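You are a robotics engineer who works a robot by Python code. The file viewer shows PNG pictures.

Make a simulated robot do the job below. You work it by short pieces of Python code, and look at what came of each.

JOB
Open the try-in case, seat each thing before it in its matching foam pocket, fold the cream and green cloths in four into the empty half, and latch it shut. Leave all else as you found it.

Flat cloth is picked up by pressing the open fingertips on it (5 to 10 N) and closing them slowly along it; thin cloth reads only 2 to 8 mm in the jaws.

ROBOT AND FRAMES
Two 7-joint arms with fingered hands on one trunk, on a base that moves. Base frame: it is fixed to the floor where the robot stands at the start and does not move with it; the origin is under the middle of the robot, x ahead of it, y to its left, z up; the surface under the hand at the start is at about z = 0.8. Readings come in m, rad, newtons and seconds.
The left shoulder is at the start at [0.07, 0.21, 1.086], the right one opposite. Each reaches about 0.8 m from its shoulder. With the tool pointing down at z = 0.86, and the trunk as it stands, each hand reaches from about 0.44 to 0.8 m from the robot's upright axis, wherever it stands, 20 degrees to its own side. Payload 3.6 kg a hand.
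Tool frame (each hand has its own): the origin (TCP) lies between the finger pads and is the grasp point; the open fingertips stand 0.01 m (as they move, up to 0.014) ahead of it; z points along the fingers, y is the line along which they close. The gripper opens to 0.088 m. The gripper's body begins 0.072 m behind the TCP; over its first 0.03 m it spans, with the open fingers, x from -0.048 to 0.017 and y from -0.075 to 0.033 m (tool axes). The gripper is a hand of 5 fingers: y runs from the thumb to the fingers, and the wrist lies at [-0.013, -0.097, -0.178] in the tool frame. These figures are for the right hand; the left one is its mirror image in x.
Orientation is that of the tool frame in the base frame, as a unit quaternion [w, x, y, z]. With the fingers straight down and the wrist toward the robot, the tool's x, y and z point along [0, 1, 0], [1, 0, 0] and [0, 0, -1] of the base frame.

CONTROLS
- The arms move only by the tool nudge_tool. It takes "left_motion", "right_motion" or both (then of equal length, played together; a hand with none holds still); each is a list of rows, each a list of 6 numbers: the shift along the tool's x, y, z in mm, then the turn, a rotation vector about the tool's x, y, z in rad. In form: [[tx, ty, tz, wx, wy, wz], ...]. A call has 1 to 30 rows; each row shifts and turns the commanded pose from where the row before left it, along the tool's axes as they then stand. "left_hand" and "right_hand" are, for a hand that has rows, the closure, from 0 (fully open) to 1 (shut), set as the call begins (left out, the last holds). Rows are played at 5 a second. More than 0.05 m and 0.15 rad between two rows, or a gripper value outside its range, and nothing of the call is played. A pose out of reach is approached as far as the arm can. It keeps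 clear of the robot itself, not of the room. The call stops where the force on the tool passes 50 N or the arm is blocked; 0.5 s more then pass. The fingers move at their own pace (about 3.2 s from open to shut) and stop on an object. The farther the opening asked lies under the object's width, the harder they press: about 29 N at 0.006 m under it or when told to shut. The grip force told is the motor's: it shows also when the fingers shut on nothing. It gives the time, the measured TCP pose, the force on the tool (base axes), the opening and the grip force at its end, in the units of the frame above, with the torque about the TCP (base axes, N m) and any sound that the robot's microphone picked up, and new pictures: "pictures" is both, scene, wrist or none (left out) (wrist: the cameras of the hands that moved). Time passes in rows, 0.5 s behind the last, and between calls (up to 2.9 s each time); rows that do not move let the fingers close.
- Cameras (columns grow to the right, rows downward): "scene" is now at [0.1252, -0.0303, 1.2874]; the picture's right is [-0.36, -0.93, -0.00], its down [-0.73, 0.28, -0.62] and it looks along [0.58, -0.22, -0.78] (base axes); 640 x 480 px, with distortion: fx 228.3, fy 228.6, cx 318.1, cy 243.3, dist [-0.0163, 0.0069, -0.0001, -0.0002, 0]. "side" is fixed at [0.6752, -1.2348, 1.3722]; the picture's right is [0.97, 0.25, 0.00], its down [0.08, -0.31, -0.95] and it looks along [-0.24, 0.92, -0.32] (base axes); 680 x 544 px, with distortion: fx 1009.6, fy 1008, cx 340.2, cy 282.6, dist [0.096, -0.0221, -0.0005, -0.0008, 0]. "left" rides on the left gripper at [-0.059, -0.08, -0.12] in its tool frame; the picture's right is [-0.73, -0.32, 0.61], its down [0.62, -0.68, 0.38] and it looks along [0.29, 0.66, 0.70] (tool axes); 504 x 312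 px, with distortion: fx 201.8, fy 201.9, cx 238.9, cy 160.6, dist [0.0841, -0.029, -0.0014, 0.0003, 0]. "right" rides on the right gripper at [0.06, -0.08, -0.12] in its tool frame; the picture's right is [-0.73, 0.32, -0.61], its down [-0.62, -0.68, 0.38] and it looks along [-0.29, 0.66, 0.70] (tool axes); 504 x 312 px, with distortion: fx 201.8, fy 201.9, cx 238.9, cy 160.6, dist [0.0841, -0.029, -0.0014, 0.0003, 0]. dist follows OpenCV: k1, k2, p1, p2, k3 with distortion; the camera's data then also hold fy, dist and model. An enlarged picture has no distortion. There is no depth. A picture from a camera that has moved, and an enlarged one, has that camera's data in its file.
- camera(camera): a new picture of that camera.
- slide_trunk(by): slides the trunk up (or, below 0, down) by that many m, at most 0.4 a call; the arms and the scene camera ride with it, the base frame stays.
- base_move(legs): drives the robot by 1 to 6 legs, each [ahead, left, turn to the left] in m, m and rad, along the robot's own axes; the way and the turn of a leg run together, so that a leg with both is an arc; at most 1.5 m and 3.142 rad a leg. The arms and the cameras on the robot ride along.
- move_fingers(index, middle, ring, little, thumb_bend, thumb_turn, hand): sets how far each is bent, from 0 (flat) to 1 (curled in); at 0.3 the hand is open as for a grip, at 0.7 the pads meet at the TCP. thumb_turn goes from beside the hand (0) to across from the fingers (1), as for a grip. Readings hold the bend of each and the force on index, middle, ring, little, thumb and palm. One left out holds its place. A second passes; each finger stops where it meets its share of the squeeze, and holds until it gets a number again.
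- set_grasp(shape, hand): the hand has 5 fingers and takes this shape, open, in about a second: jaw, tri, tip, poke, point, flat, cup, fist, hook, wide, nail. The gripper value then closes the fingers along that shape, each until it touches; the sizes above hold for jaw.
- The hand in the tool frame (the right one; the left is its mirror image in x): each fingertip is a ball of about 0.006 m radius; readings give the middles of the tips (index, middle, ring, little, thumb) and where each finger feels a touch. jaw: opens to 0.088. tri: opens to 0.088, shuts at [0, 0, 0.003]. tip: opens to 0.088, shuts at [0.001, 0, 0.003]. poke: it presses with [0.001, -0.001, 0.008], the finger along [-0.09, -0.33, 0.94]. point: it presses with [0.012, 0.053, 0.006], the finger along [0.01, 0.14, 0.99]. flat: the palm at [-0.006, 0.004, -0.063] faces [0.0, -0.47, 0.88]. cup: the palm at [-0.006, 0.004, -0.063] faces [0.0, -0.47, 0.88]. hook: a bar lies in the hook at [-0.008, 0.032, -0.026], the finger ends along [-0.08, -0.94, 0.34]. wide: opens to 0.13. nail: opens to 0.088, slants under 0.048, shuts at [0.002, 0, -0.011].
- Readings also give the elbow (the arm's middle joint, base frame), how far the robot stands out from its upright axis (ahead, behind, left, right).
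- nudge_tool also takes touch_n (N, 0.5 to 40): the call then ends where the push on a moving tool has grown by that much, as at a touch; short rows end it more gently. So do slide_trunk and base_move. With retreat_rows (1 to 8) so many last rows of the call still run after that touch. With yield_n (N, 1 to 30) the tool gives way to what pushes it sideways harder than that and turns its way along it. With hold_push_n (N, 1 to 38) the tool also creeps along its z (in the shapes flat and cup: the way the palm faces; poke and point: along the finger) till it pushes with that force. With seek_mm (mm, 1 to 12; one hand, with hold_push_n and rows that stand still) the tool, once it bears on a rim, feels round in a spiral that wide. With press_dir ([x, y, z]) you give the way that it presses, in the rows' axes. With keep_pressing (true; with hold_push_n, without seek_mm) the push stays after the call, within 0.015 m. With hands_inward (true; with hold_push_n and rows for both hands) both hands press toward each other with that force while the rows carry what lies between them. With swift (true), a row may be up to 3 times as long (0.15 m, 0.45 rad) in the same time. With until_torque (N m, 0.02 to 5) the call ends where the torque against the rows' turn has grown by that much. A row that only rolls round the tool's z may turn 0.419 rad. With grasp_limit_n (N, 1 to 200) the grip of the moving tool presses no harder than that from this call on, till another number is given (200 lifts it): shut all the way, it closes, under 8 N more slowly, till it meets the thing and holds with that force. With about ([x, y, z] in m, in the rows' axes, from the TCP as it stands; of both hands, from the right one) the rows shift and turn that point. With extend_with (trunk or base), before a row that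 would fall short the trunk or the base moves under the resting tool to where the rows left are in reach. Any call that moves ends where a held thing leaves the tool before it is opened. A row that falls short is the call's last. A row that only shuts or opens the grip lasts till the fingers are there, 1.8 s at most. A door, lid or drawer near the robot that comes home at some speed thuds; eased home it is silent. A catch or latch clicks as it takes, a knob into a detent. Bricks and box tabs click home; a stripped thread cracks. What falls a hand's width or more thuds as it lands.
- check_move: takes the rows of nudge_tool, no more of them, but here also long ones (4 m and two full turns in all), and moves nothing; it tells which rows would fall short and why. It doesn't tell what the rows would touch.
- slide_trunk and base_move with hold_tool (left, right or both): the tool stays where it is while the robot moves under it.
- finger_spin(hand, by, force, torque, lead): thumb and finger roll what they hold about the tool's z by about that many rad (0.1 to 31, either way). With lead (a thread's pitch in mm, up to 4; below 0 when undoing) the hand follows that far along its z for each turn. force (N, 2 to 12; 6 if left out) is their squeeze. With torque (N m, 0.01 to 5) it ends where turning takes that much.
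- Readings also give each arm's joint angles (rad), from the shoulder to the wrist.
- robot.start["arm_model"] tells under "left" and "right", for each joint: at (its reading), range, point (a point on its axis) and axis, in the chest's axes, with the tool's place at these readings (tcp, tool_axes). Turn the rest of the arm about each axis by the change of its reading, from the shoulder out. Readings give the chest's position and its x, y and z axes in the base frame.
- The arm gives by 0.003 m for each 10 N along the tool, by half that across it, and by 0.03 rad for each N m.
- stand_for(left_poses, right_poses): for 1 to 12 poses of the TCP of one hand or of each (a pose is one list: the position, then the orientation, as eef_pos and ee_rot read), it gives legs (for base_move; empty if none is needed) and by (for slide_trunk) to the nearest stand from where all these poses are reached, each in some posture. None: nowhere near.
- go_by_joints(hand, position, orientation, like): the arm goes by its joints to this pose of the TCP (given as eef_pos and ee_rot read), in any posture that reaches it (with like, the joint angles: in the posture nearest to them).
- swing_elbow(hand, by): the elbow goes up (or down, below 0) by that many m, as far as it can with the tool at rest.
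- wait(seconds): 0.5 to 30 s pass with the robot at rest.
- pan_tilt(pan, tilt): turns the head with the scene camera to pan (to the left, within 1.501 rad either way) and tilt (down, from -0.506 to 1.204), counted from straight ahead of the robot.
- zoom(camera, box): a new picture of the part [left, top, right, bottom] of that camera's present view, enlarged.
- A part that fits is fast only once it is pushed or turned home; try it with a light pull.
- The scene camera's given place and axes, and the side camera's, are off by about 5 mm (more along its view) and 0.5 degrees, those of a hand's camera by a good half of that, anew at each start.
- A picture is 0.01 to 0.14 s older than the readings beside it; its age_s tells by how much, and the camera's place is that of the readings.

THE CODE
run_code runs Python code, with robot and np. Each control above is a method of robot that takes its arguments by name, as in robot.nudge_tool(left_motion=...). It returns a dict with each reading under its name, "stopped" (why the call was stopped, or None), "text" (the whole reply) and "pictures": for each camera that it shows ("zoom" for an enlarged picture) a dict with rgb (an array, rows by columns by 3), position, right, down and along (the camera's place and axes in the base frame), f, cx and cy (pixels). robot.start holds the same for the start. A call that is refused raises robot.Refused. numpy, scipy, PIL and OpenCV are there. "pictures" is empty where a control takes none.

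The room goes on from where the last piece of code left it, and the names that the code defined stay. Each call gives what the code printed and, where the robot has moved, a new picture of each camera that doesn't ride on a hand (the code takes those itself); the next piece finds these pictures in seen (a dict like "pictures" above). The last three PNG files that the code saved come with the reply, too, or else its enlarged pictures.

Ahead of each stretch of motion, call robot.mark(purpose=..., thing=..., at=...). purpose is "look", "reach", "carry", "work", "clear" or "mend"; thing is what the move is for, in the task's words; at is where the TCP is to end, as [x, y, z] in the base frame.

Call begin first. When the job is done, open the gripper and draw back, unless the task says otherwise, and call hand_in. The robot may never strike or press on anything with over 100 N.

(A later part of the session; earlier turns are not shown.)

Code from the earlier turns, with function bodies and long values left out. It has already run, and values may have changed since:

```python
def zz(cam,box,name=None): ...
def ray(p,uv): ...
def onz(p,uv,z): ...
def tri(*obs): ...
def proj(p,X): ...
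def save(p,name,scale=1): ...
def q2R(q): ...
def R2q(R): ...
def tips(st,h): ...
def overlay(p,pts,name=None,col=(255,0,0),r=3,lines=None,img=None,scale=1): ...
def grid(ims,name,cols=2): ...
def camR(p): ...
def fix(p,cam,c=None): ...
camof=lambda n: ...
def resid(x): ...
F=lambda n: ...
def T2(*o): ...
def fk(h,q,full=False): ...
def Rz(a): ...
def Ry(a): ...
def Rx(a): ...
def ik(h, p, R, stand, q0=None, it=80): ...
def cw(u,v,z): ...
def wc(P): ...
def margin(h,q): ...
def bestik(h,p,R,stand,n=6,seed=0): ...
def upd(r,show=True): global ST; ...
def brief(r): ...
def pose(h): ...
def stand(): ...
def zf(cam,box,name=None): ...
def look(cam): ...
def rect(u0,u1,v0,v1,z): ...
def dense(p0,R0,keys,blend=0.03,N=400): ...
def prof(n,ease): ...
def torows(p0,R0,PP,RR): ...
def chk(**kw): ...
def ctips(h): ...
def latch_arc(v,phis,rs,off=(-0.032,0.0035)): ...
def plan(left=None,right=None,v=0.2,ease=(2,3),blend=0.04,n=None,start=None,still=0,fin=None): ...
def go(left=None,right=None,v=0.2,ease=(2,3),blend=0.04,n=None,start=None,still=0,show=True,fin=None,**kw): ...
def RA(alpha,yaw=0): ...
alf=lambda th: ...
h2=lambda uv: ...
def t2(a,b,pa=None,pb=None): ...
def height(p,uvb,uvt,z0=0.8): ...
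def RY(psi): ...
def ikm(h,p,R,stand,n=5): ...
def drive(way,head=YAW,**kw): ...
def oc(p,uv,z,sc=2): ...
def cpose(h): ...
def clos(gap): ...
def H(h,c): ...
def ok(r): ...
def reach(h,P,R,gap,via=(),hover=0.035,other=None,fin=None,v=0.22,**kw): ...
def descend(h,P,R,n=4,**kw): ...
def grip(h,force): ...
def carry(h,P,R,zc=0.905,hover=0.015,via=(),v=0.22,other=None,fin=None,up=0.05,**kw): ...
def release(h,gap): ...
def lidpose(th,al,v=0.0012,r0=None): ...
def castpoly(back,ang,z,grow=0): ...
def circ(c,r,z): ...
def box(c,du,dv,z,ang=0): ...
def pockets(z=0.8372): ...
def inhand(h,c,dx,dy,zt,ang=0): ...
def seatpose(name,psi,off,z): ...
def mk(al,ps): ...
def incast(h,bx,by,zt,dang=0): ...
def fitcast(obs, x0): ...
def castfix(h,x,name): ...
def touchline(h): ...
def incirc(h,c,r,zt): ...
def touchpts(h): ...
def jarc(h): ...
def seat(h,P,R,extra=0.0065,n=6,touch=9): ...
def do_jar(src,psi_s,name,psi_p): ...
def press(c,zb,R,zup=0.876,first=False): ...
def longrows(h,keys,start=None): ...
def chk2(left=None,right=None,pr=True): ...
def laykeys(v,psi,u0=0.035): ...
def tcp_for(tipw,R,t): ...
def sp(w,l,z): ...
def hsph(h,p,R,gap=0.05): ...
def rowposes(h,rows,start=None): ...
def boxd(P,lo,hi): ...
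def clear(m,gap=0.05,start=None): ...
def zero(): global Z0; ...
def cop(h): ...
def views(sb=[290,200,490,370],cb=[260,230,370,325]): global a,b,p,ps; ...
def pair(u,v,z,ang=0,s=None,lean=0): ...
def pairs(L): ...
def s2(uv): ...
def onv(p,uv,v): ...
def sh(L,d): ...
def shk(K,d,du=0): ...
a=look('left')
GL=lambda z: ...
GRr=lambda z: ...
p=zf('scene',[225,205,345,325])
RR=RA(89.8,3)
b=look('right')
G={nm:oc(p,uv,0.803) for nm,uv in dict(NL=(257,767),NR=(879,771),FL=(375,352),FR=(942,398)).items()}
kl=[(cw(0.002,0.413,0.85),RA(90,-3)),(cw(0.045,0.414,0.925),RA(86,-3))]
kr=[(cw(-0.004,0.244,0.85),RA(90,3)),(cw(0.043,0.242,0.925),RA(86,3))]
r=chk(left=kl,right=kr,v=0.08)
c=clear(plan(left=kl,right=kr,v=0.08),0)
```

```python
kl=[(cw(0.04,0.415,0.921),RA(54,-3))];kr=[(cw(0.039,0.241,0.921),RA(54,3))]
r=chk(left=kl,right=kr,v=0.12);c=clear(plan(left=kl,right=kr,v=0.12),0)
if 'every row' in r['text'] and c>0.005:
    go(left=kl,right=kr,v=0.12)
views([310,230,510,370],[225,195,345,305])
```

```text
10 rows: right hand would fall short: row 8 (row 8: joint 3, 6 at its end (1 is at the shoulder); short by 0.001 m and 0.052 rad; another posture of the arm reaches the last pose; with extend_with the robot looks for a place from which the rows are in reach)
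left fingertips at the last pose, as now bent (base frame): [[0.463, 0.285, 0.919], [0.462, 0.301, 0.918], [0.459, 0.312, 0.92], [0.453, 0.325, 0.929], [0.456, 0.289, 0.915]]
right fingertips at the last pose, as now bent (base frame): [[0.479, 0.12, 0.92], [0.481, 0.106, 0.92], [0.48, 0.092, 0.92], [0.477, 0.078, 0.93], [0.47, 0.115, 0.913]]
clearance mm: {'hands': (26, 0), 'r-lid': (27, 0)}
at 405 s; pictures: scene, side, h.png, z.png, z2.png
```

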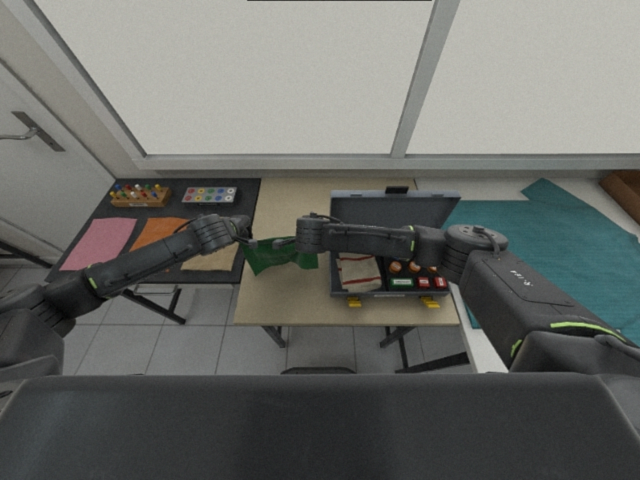

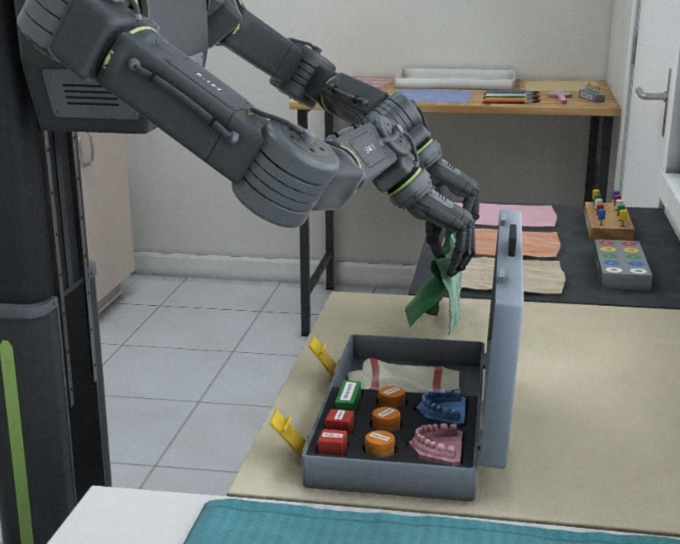

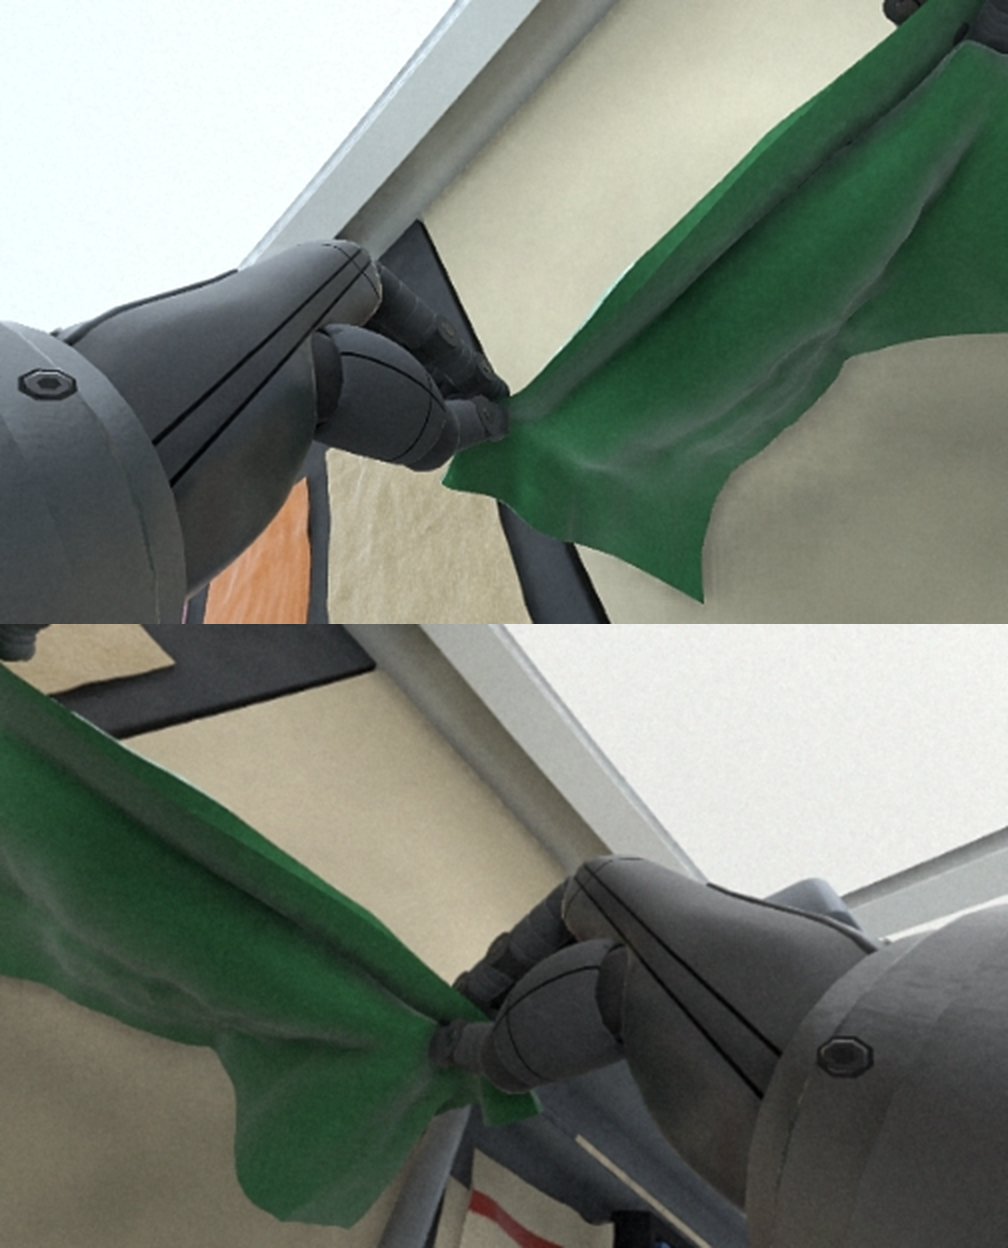

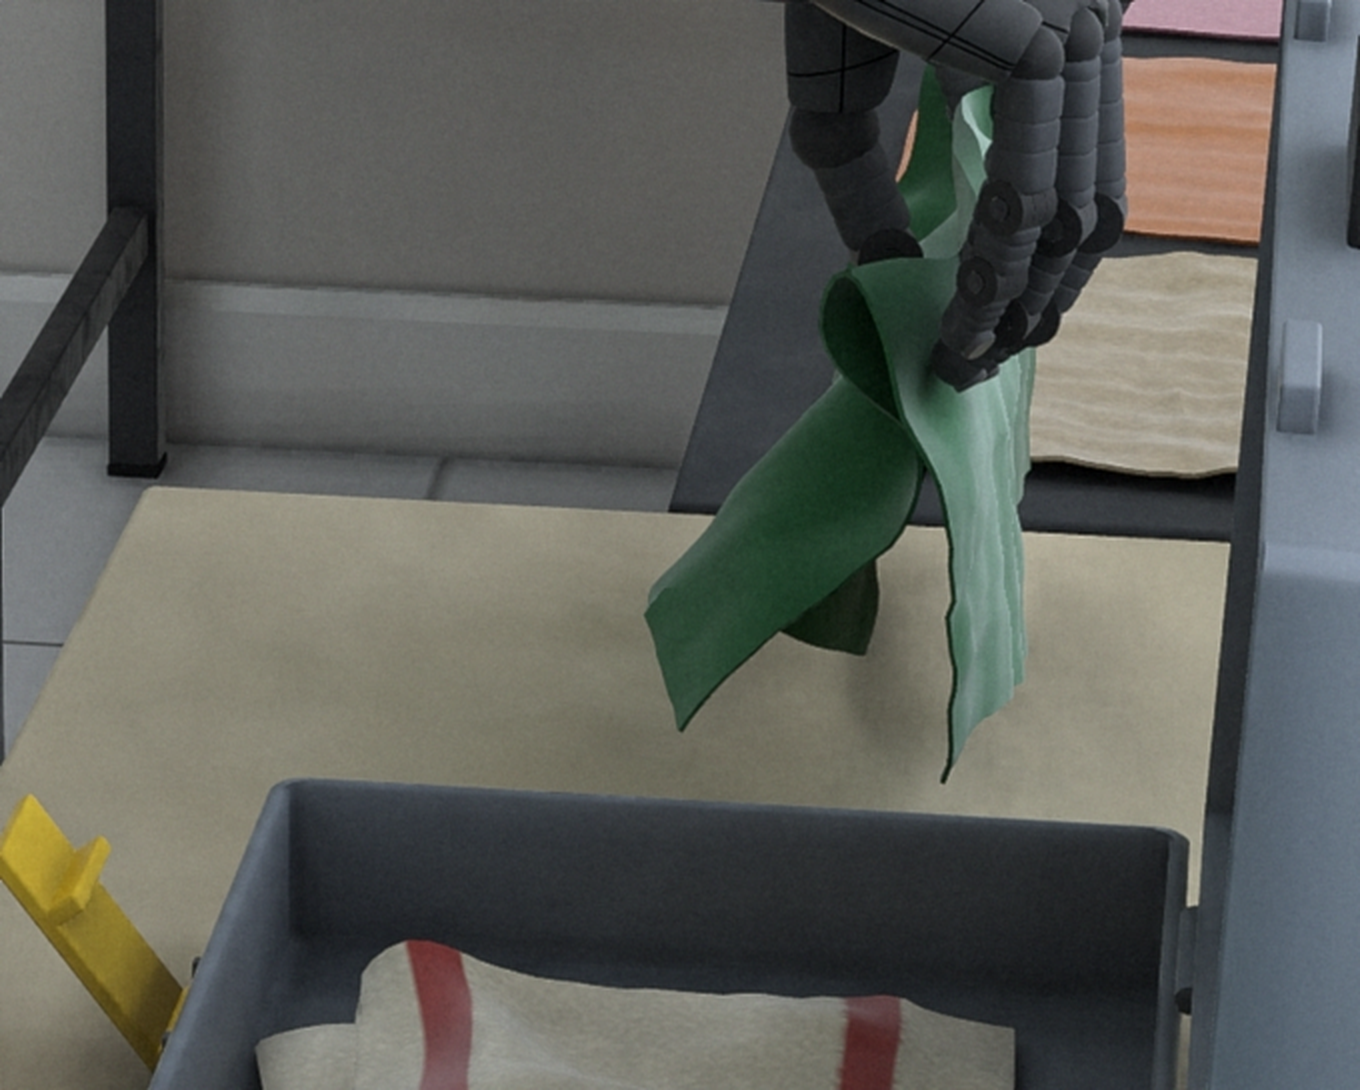

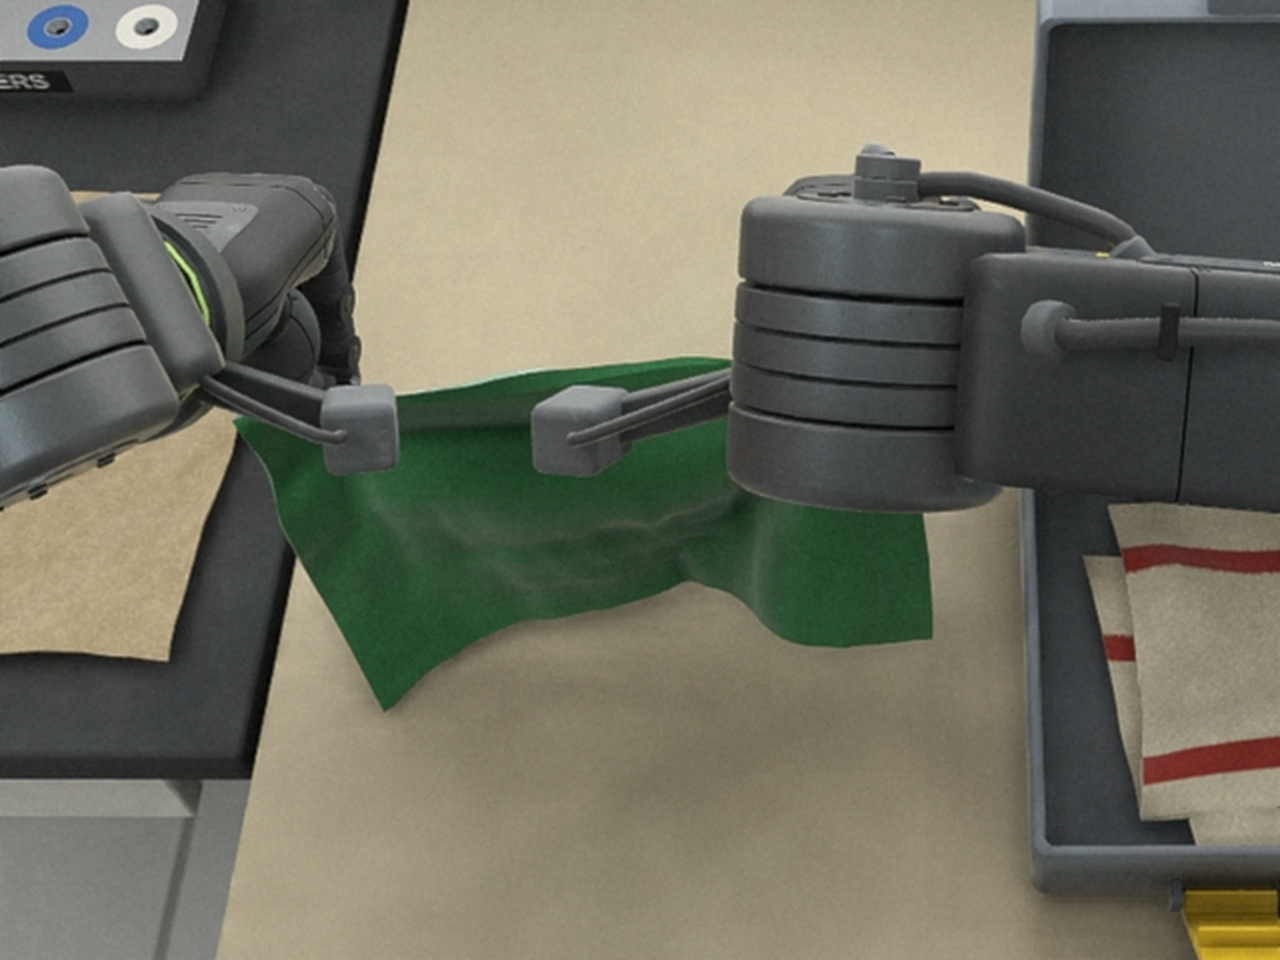

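```python
def lay2(v,psi,u0=0.04,al=54):
    return [(cw(u0,v,0.921),RA(al,psi)),(cw(u0-0.012,v,0.9),RA(al,psi)),(cw(u0-0.045,v,0.872),RA(al,psi)),(cw(u0-0.085,v,0.842),RA(al+2,psi)),(cw(u0-0.125,v,0.822),RA(60,psi))]
best=None
for psi in(8,12,16,20):
    kl=lay2(0.415,-5);kr=lay2(0.241,psi)
    m=plan(left=kl,right=kr,v=0.1,blend=0.02);r=robot.check_move(**m);print(psi,r['text'].split('\n')[0])
    if 'every row' in r['text']: best=psi;break
if best:
    PSI=best+2;kl=lay2(0.415,-5);kr=lay2(0.241,PSI)
    c=clear(plan(left=kl,right=kr,v=0.1,blend=0.02),0)
    go(left=kl[:1],right=kr[:1],v=0.12)
    views([310,230,510,370],[225,195,345,305])
```

```text
8 every row is in reach
clearance mm: {'hands': (26, 0), 'r-lid': (27, 0), 'r-wL': (21, 18), 'r-wF': (23, 19)}
L [0.461  0.2886 0.9208] case [0.0404 0.4146 0.9208] F [-0.3, -0.4, 3.1] gap 0.0 grip 19.8 ff [0.0, 0.0, 0.0, 0.1, 0.0, 0.1]
R [0.4765 0.1151 0.9212] case [0.0385 0.2405 0.9212] F [1.5, -2.7, -0.6] gap 0.0 grip 19.3 ff [0.0, 0.0, 0.0, 0.0, 0.0, 0.0]
  > left joints allow a turn about the tool's z of: [4.538, -1.571]
  > right joints allow a turn about the tool's z of: [0.873, -2.094]
  err left [ 0.4793 -0.3195 -0.2   ] mm  q [0.291, 0.951, -1.037, 2.011, -0.661, -0.85, 1.628]
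  err right [-1.4534 -0.6949  0.2   ] mm  q [0.803, 0.391, -1.658, 1.803, -0.531, -1.306, 1.674]
at 407 s; pictures: scene, side, h.png, z.png, z2.png
```

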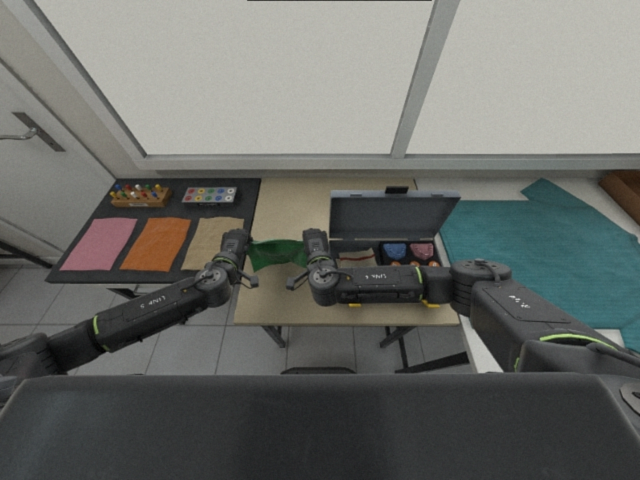

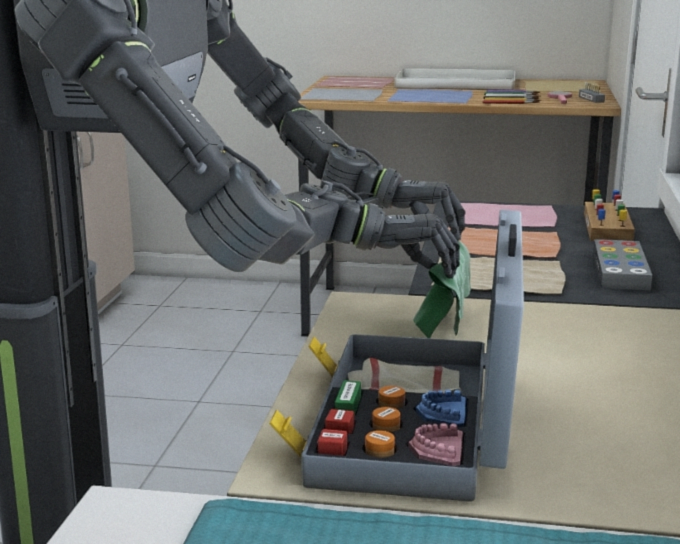

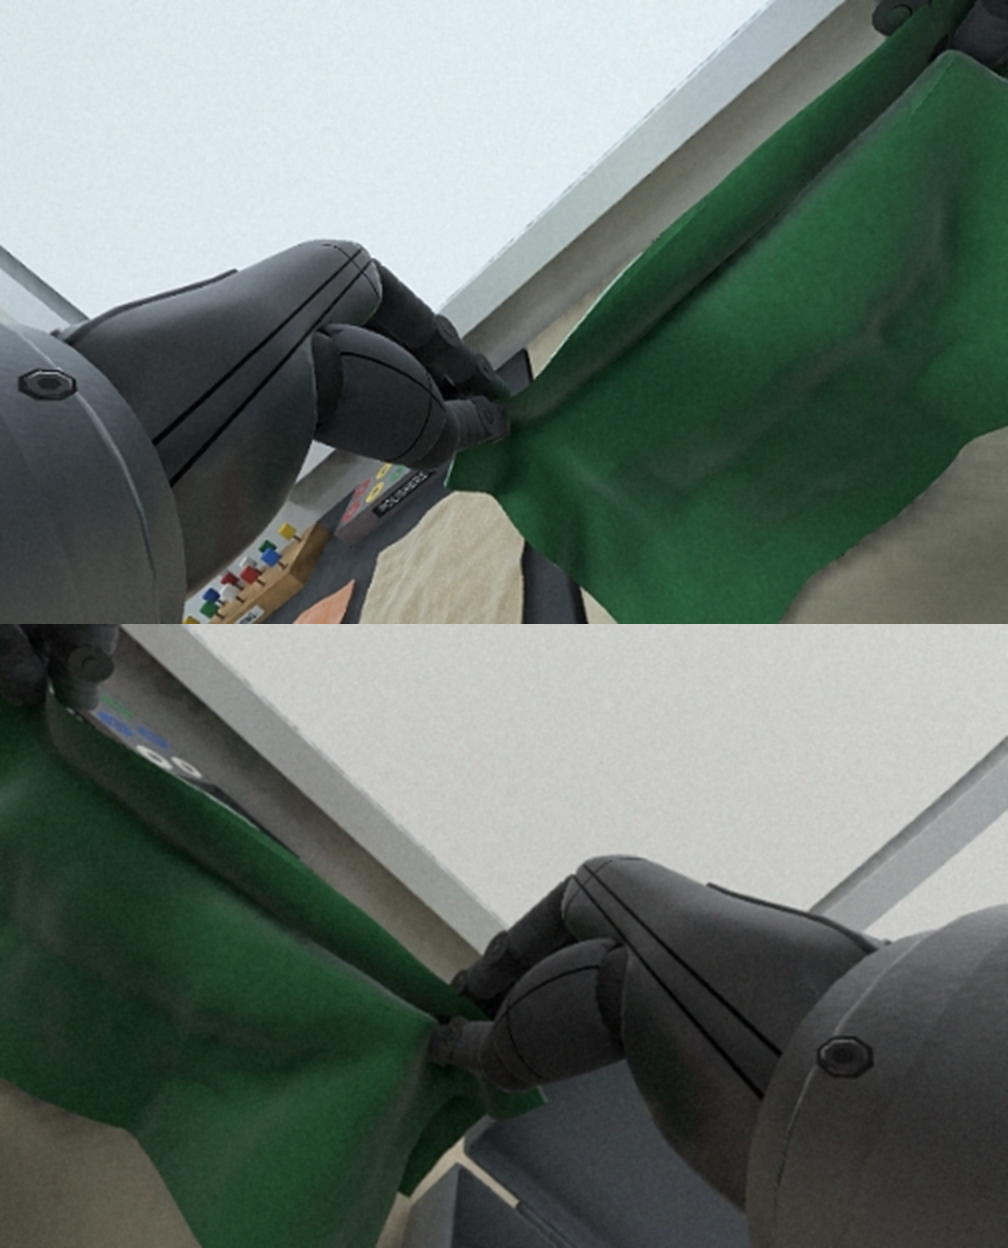

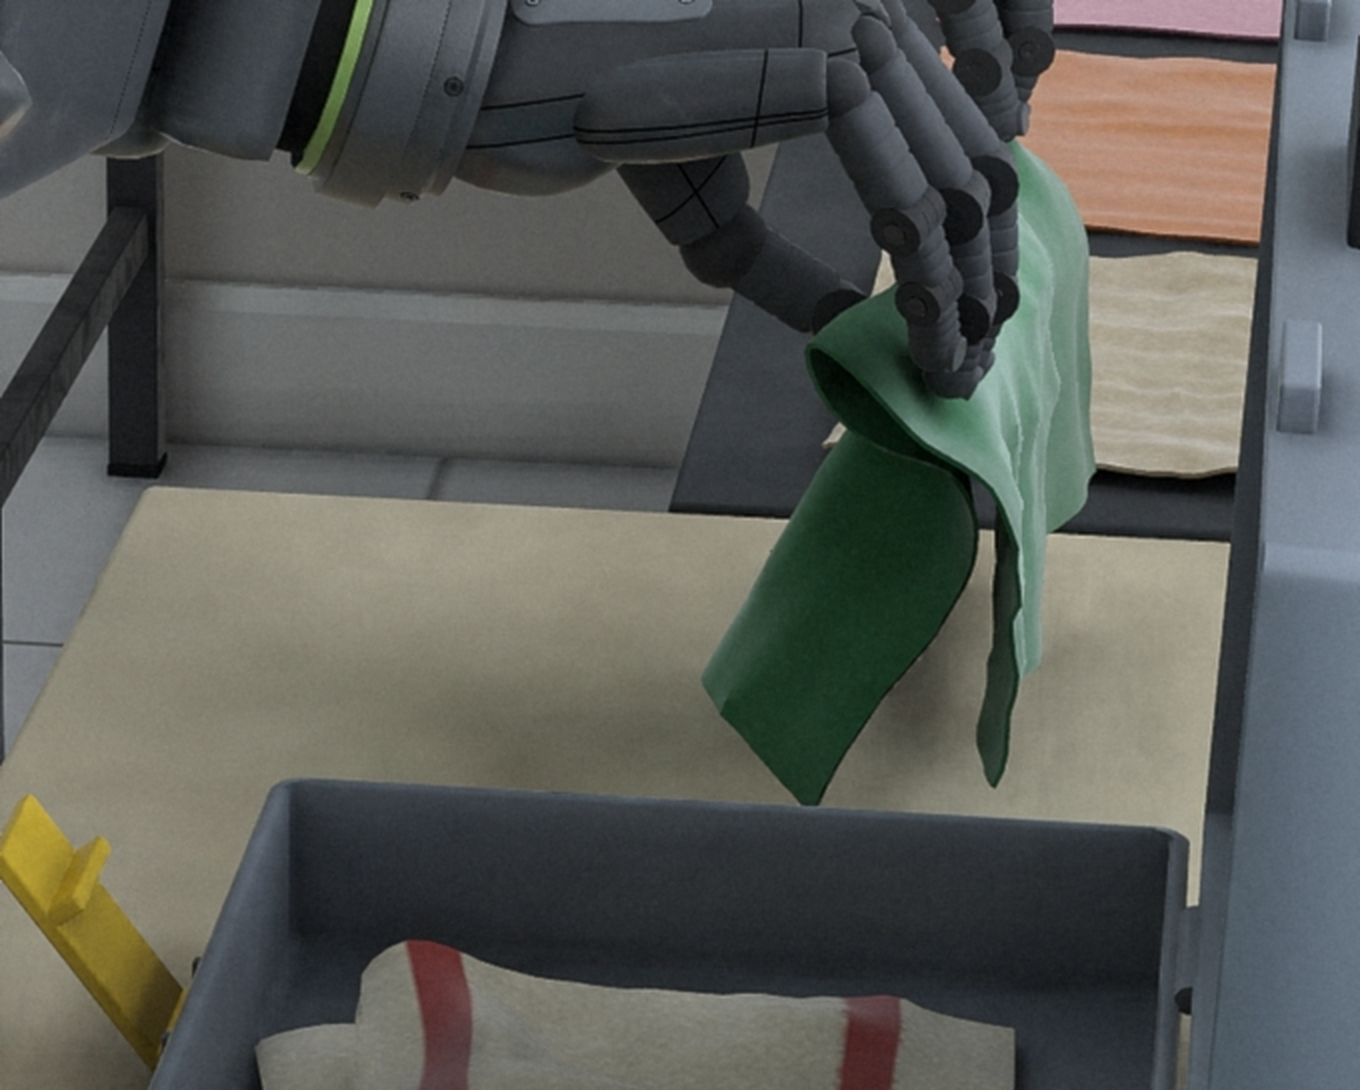

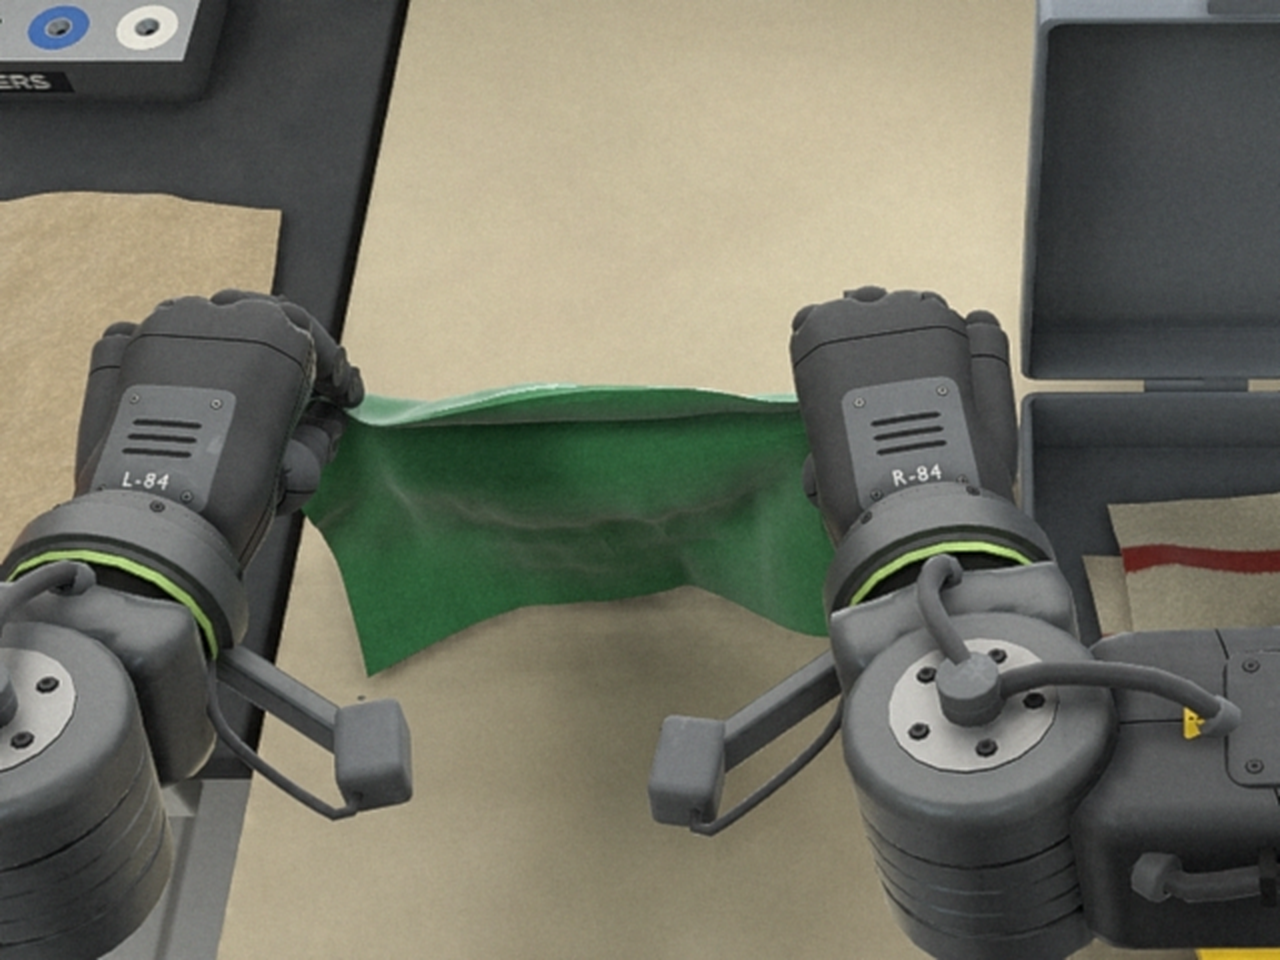

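```python
def lay3(v,psi): return [(cw(0.04,v,0.899),RA(52,psi)),(cw(0.005,v,0.889),RA(52,psi)),(cw(-0.025,v,0.873),RA(52,psi))]
kl=lay3(0.415,-5);kr=lay3(0.241,PSI)
r=chk(left=kl,right=kr,v=0.08,blend=0.012)
if 'every row' in r['text']:
    robot.mark(purpose='work',thing='green cloth',at=[float(x) for x in cw(-0.09,0.241,0.822)])
    go(left=kl,right=kr,v=0.08,blend=0.012)
views([290,240,490,380],[225,205,345,315])
```

```text
9 rows: every row is in reach
left fingertips at the last pose, as now bent (base frame): [[0.398, 0.278, 0.871], [0.397, 0.294, 0.87], [0.394, 0.306, 0.872], [0.389, 0.319, 0.88], [0.39, 0.284, 0.866]]
right fingertips at the last pose, as now bent (base frame): [[0.416, 0.116, 0.871], [0.42, 0.101, 0.872], [0.42, 0.087, 0.872], [0.419, 0.073, 0.881], [0.408, 0.109, 0.864]]
L [0.3953 0.2829 0.8729] case [-0.0255  0.4155  0.8729] F [0.0, -0.9, 3.2] gap 0.0 grip 19.5 ff [0.1, 0.0, 0.0, 0.0, 0.0, 0.0]
R [0.4138 0.1092 0.8733] case [-0.0245  0.2409  0.8733] F [2.0, -2.6, -1.0] gap 0.0 grip 19.8 ff [0.0, 0.0, 0.1, 0.0, 0.0, 0.1]
  > left joints allow a turn about the tool's z of: [1.92, -1.745]
  > right joints allow a turn about the tool's z of: [1.047, -2.269]
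  err left [-0.5477  0.4928 -0.1   ] mm  q [0.079, 0.949, -1.059, 1.986, -1.012, -0.895, 1.864]
  err right [ 0.5195 -0.0827  0.3   ] mm  q [0.38, 0.379, -1.431, 1.773, -0.902, -1.189, 1.585]
at 410 s; pictures: scene, side, h.png, z.png, z2.png
```

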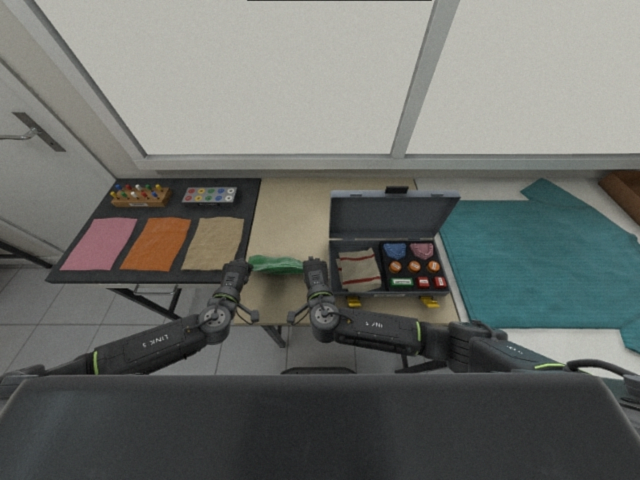

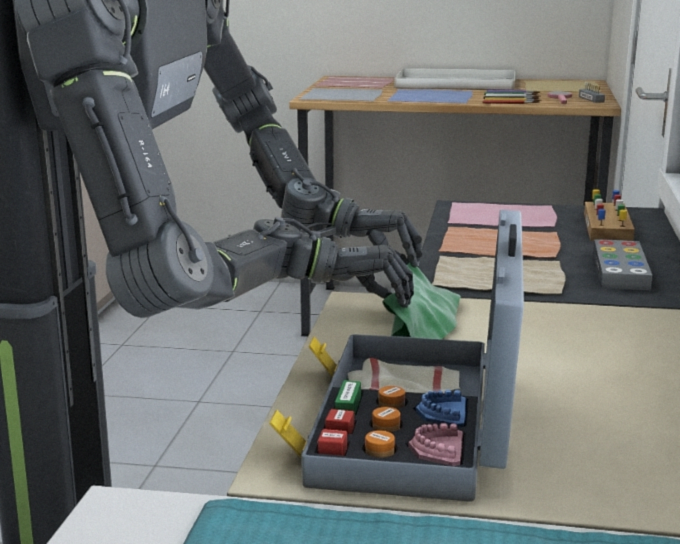

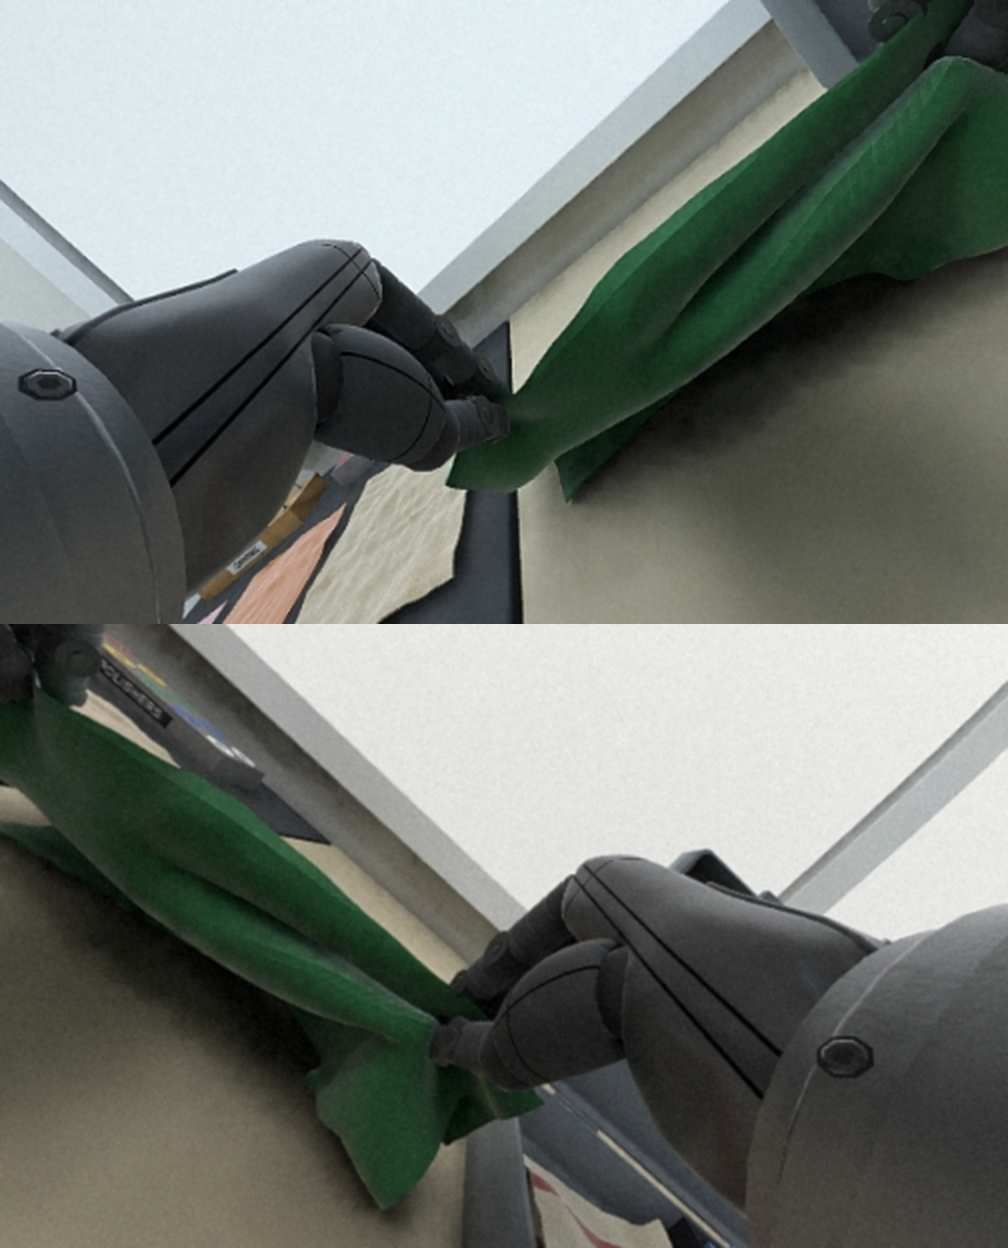

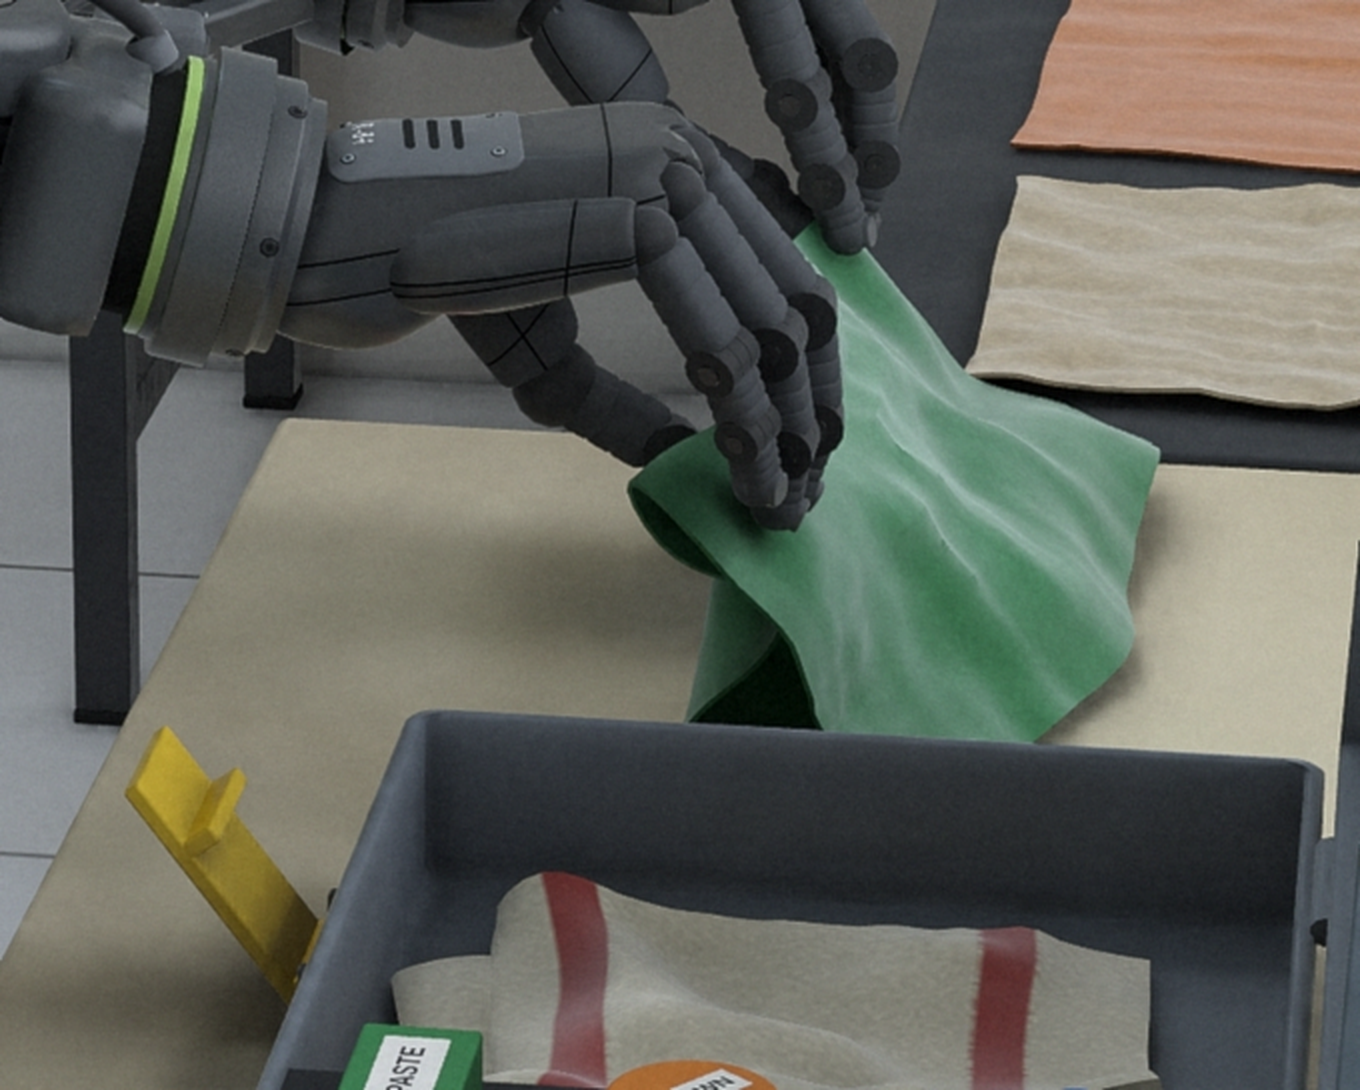

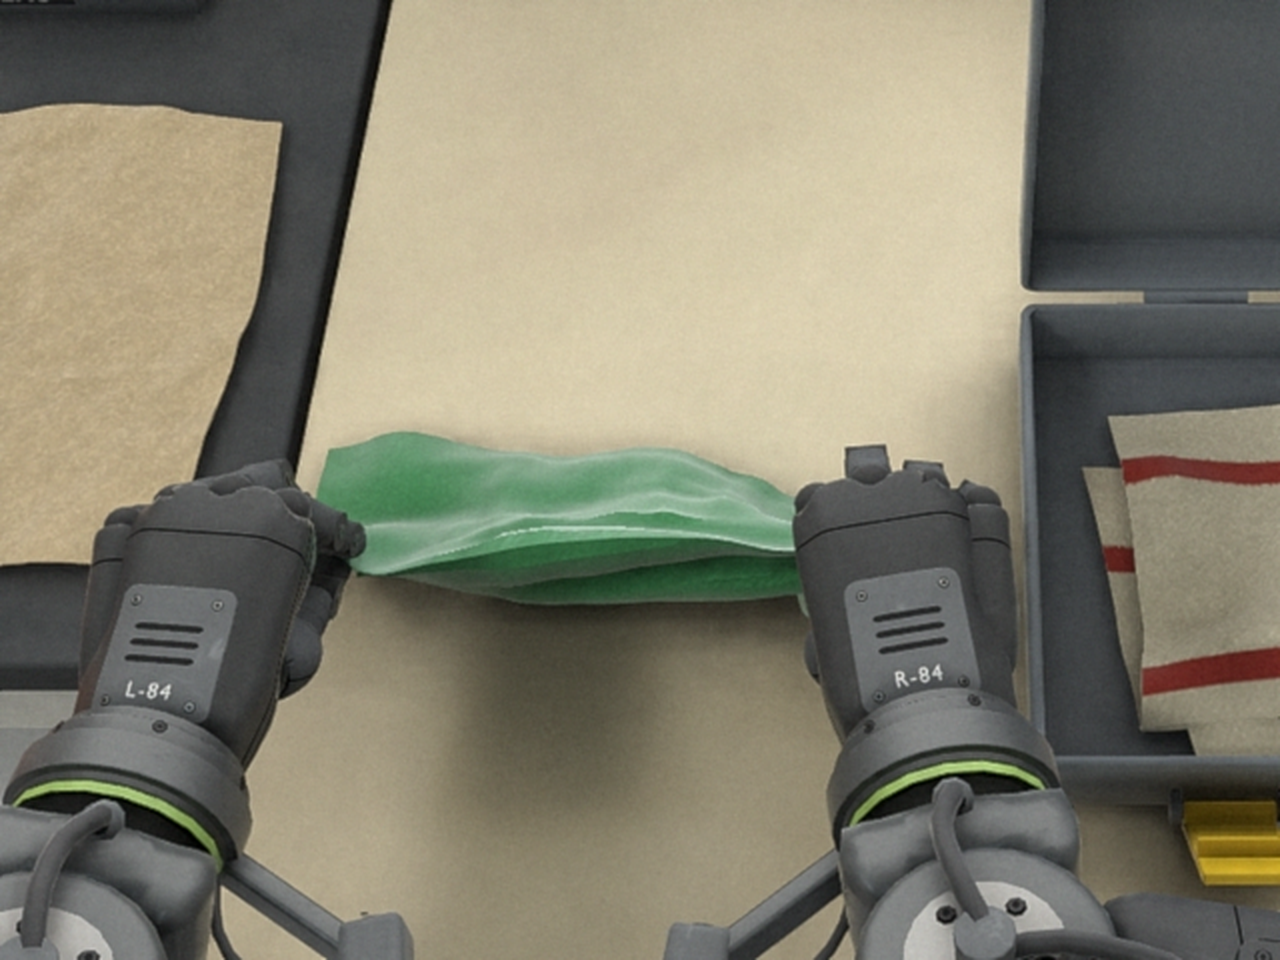

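```python
print(oc(b,(386,1209-624),0.803),oc(a,(568,502),0.803))
def lay4(v,psi): return [(cw(-0.06,v,0.869),RA(52,psi)),(cw(-0.085,v,0.856),RA(53,psi))]
kl=lay4(0.415,-5);kr=lay4(0.241,PSI)
r=chk(left=kl,right=kr,v=0.1,blend=0.012)
if 'every row' in r['text']:
    go(left=kl,right=kr,v=0.1,blend=0.012)
views([270,240,470,380],[225,215,345,325])
```

```text
[-0.0377  0.2161] [-0.0019  0.4279]
5 rows: every row is in reach
left fingertips at the last pose, as now bent (base frame): [[0.339, 0.272, 0.854], [0.338, 0.288, 0.853], [0.335, 0.3, 0.855], [0.33, 0.313, 0.864], [0.332, 0.278, 0.85]]
right fingertips at the last pose, as now bent (base frame): [[0.356, 0.11, 0.854], [0.36, 0.096, 0.854], [0.36, 0.081, 0.854], [0.359, 0.067, 0.864], [0.348, 0.103, 0.847]]
L [0.3366 0.2761 0.856 ] case [-0.0846  0.4147  0.856 ] F [0.2, -0.3, 2.7] gap 0.0 grip 19.2 ff [0.0, 0.1, 0.0, 0.1, 0.0, 0.0]
R [0.3535 0.1034 0.8559] case [-0.0851  0.2411  0.8559] F [1.7, -2.4, -0.9] gap 0.0 grip 19.9 ff [0.0, 0.0, 0.0, 0.0, 0.0, 0.1]
  > left joints allow a turn about the tool's z of: [1.92, -1.92]
  > right joints allow a turn about the tool's z of: [1.047, -2.443]
  err left [ 0.4504 -0.2959  0.    ] mm  q [-0.051, 0.981, -1.103, 2.028, -1.157, -0.977, 1.936]
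  err right [-0.0824  0.1286 -0.1   ] mm  q [0.171, 0.38, -1.375, 1.819, -1.068, -1.176, 1.557]
at 411 s; pictures: scene, side, h.png, z.png, z2.png
```

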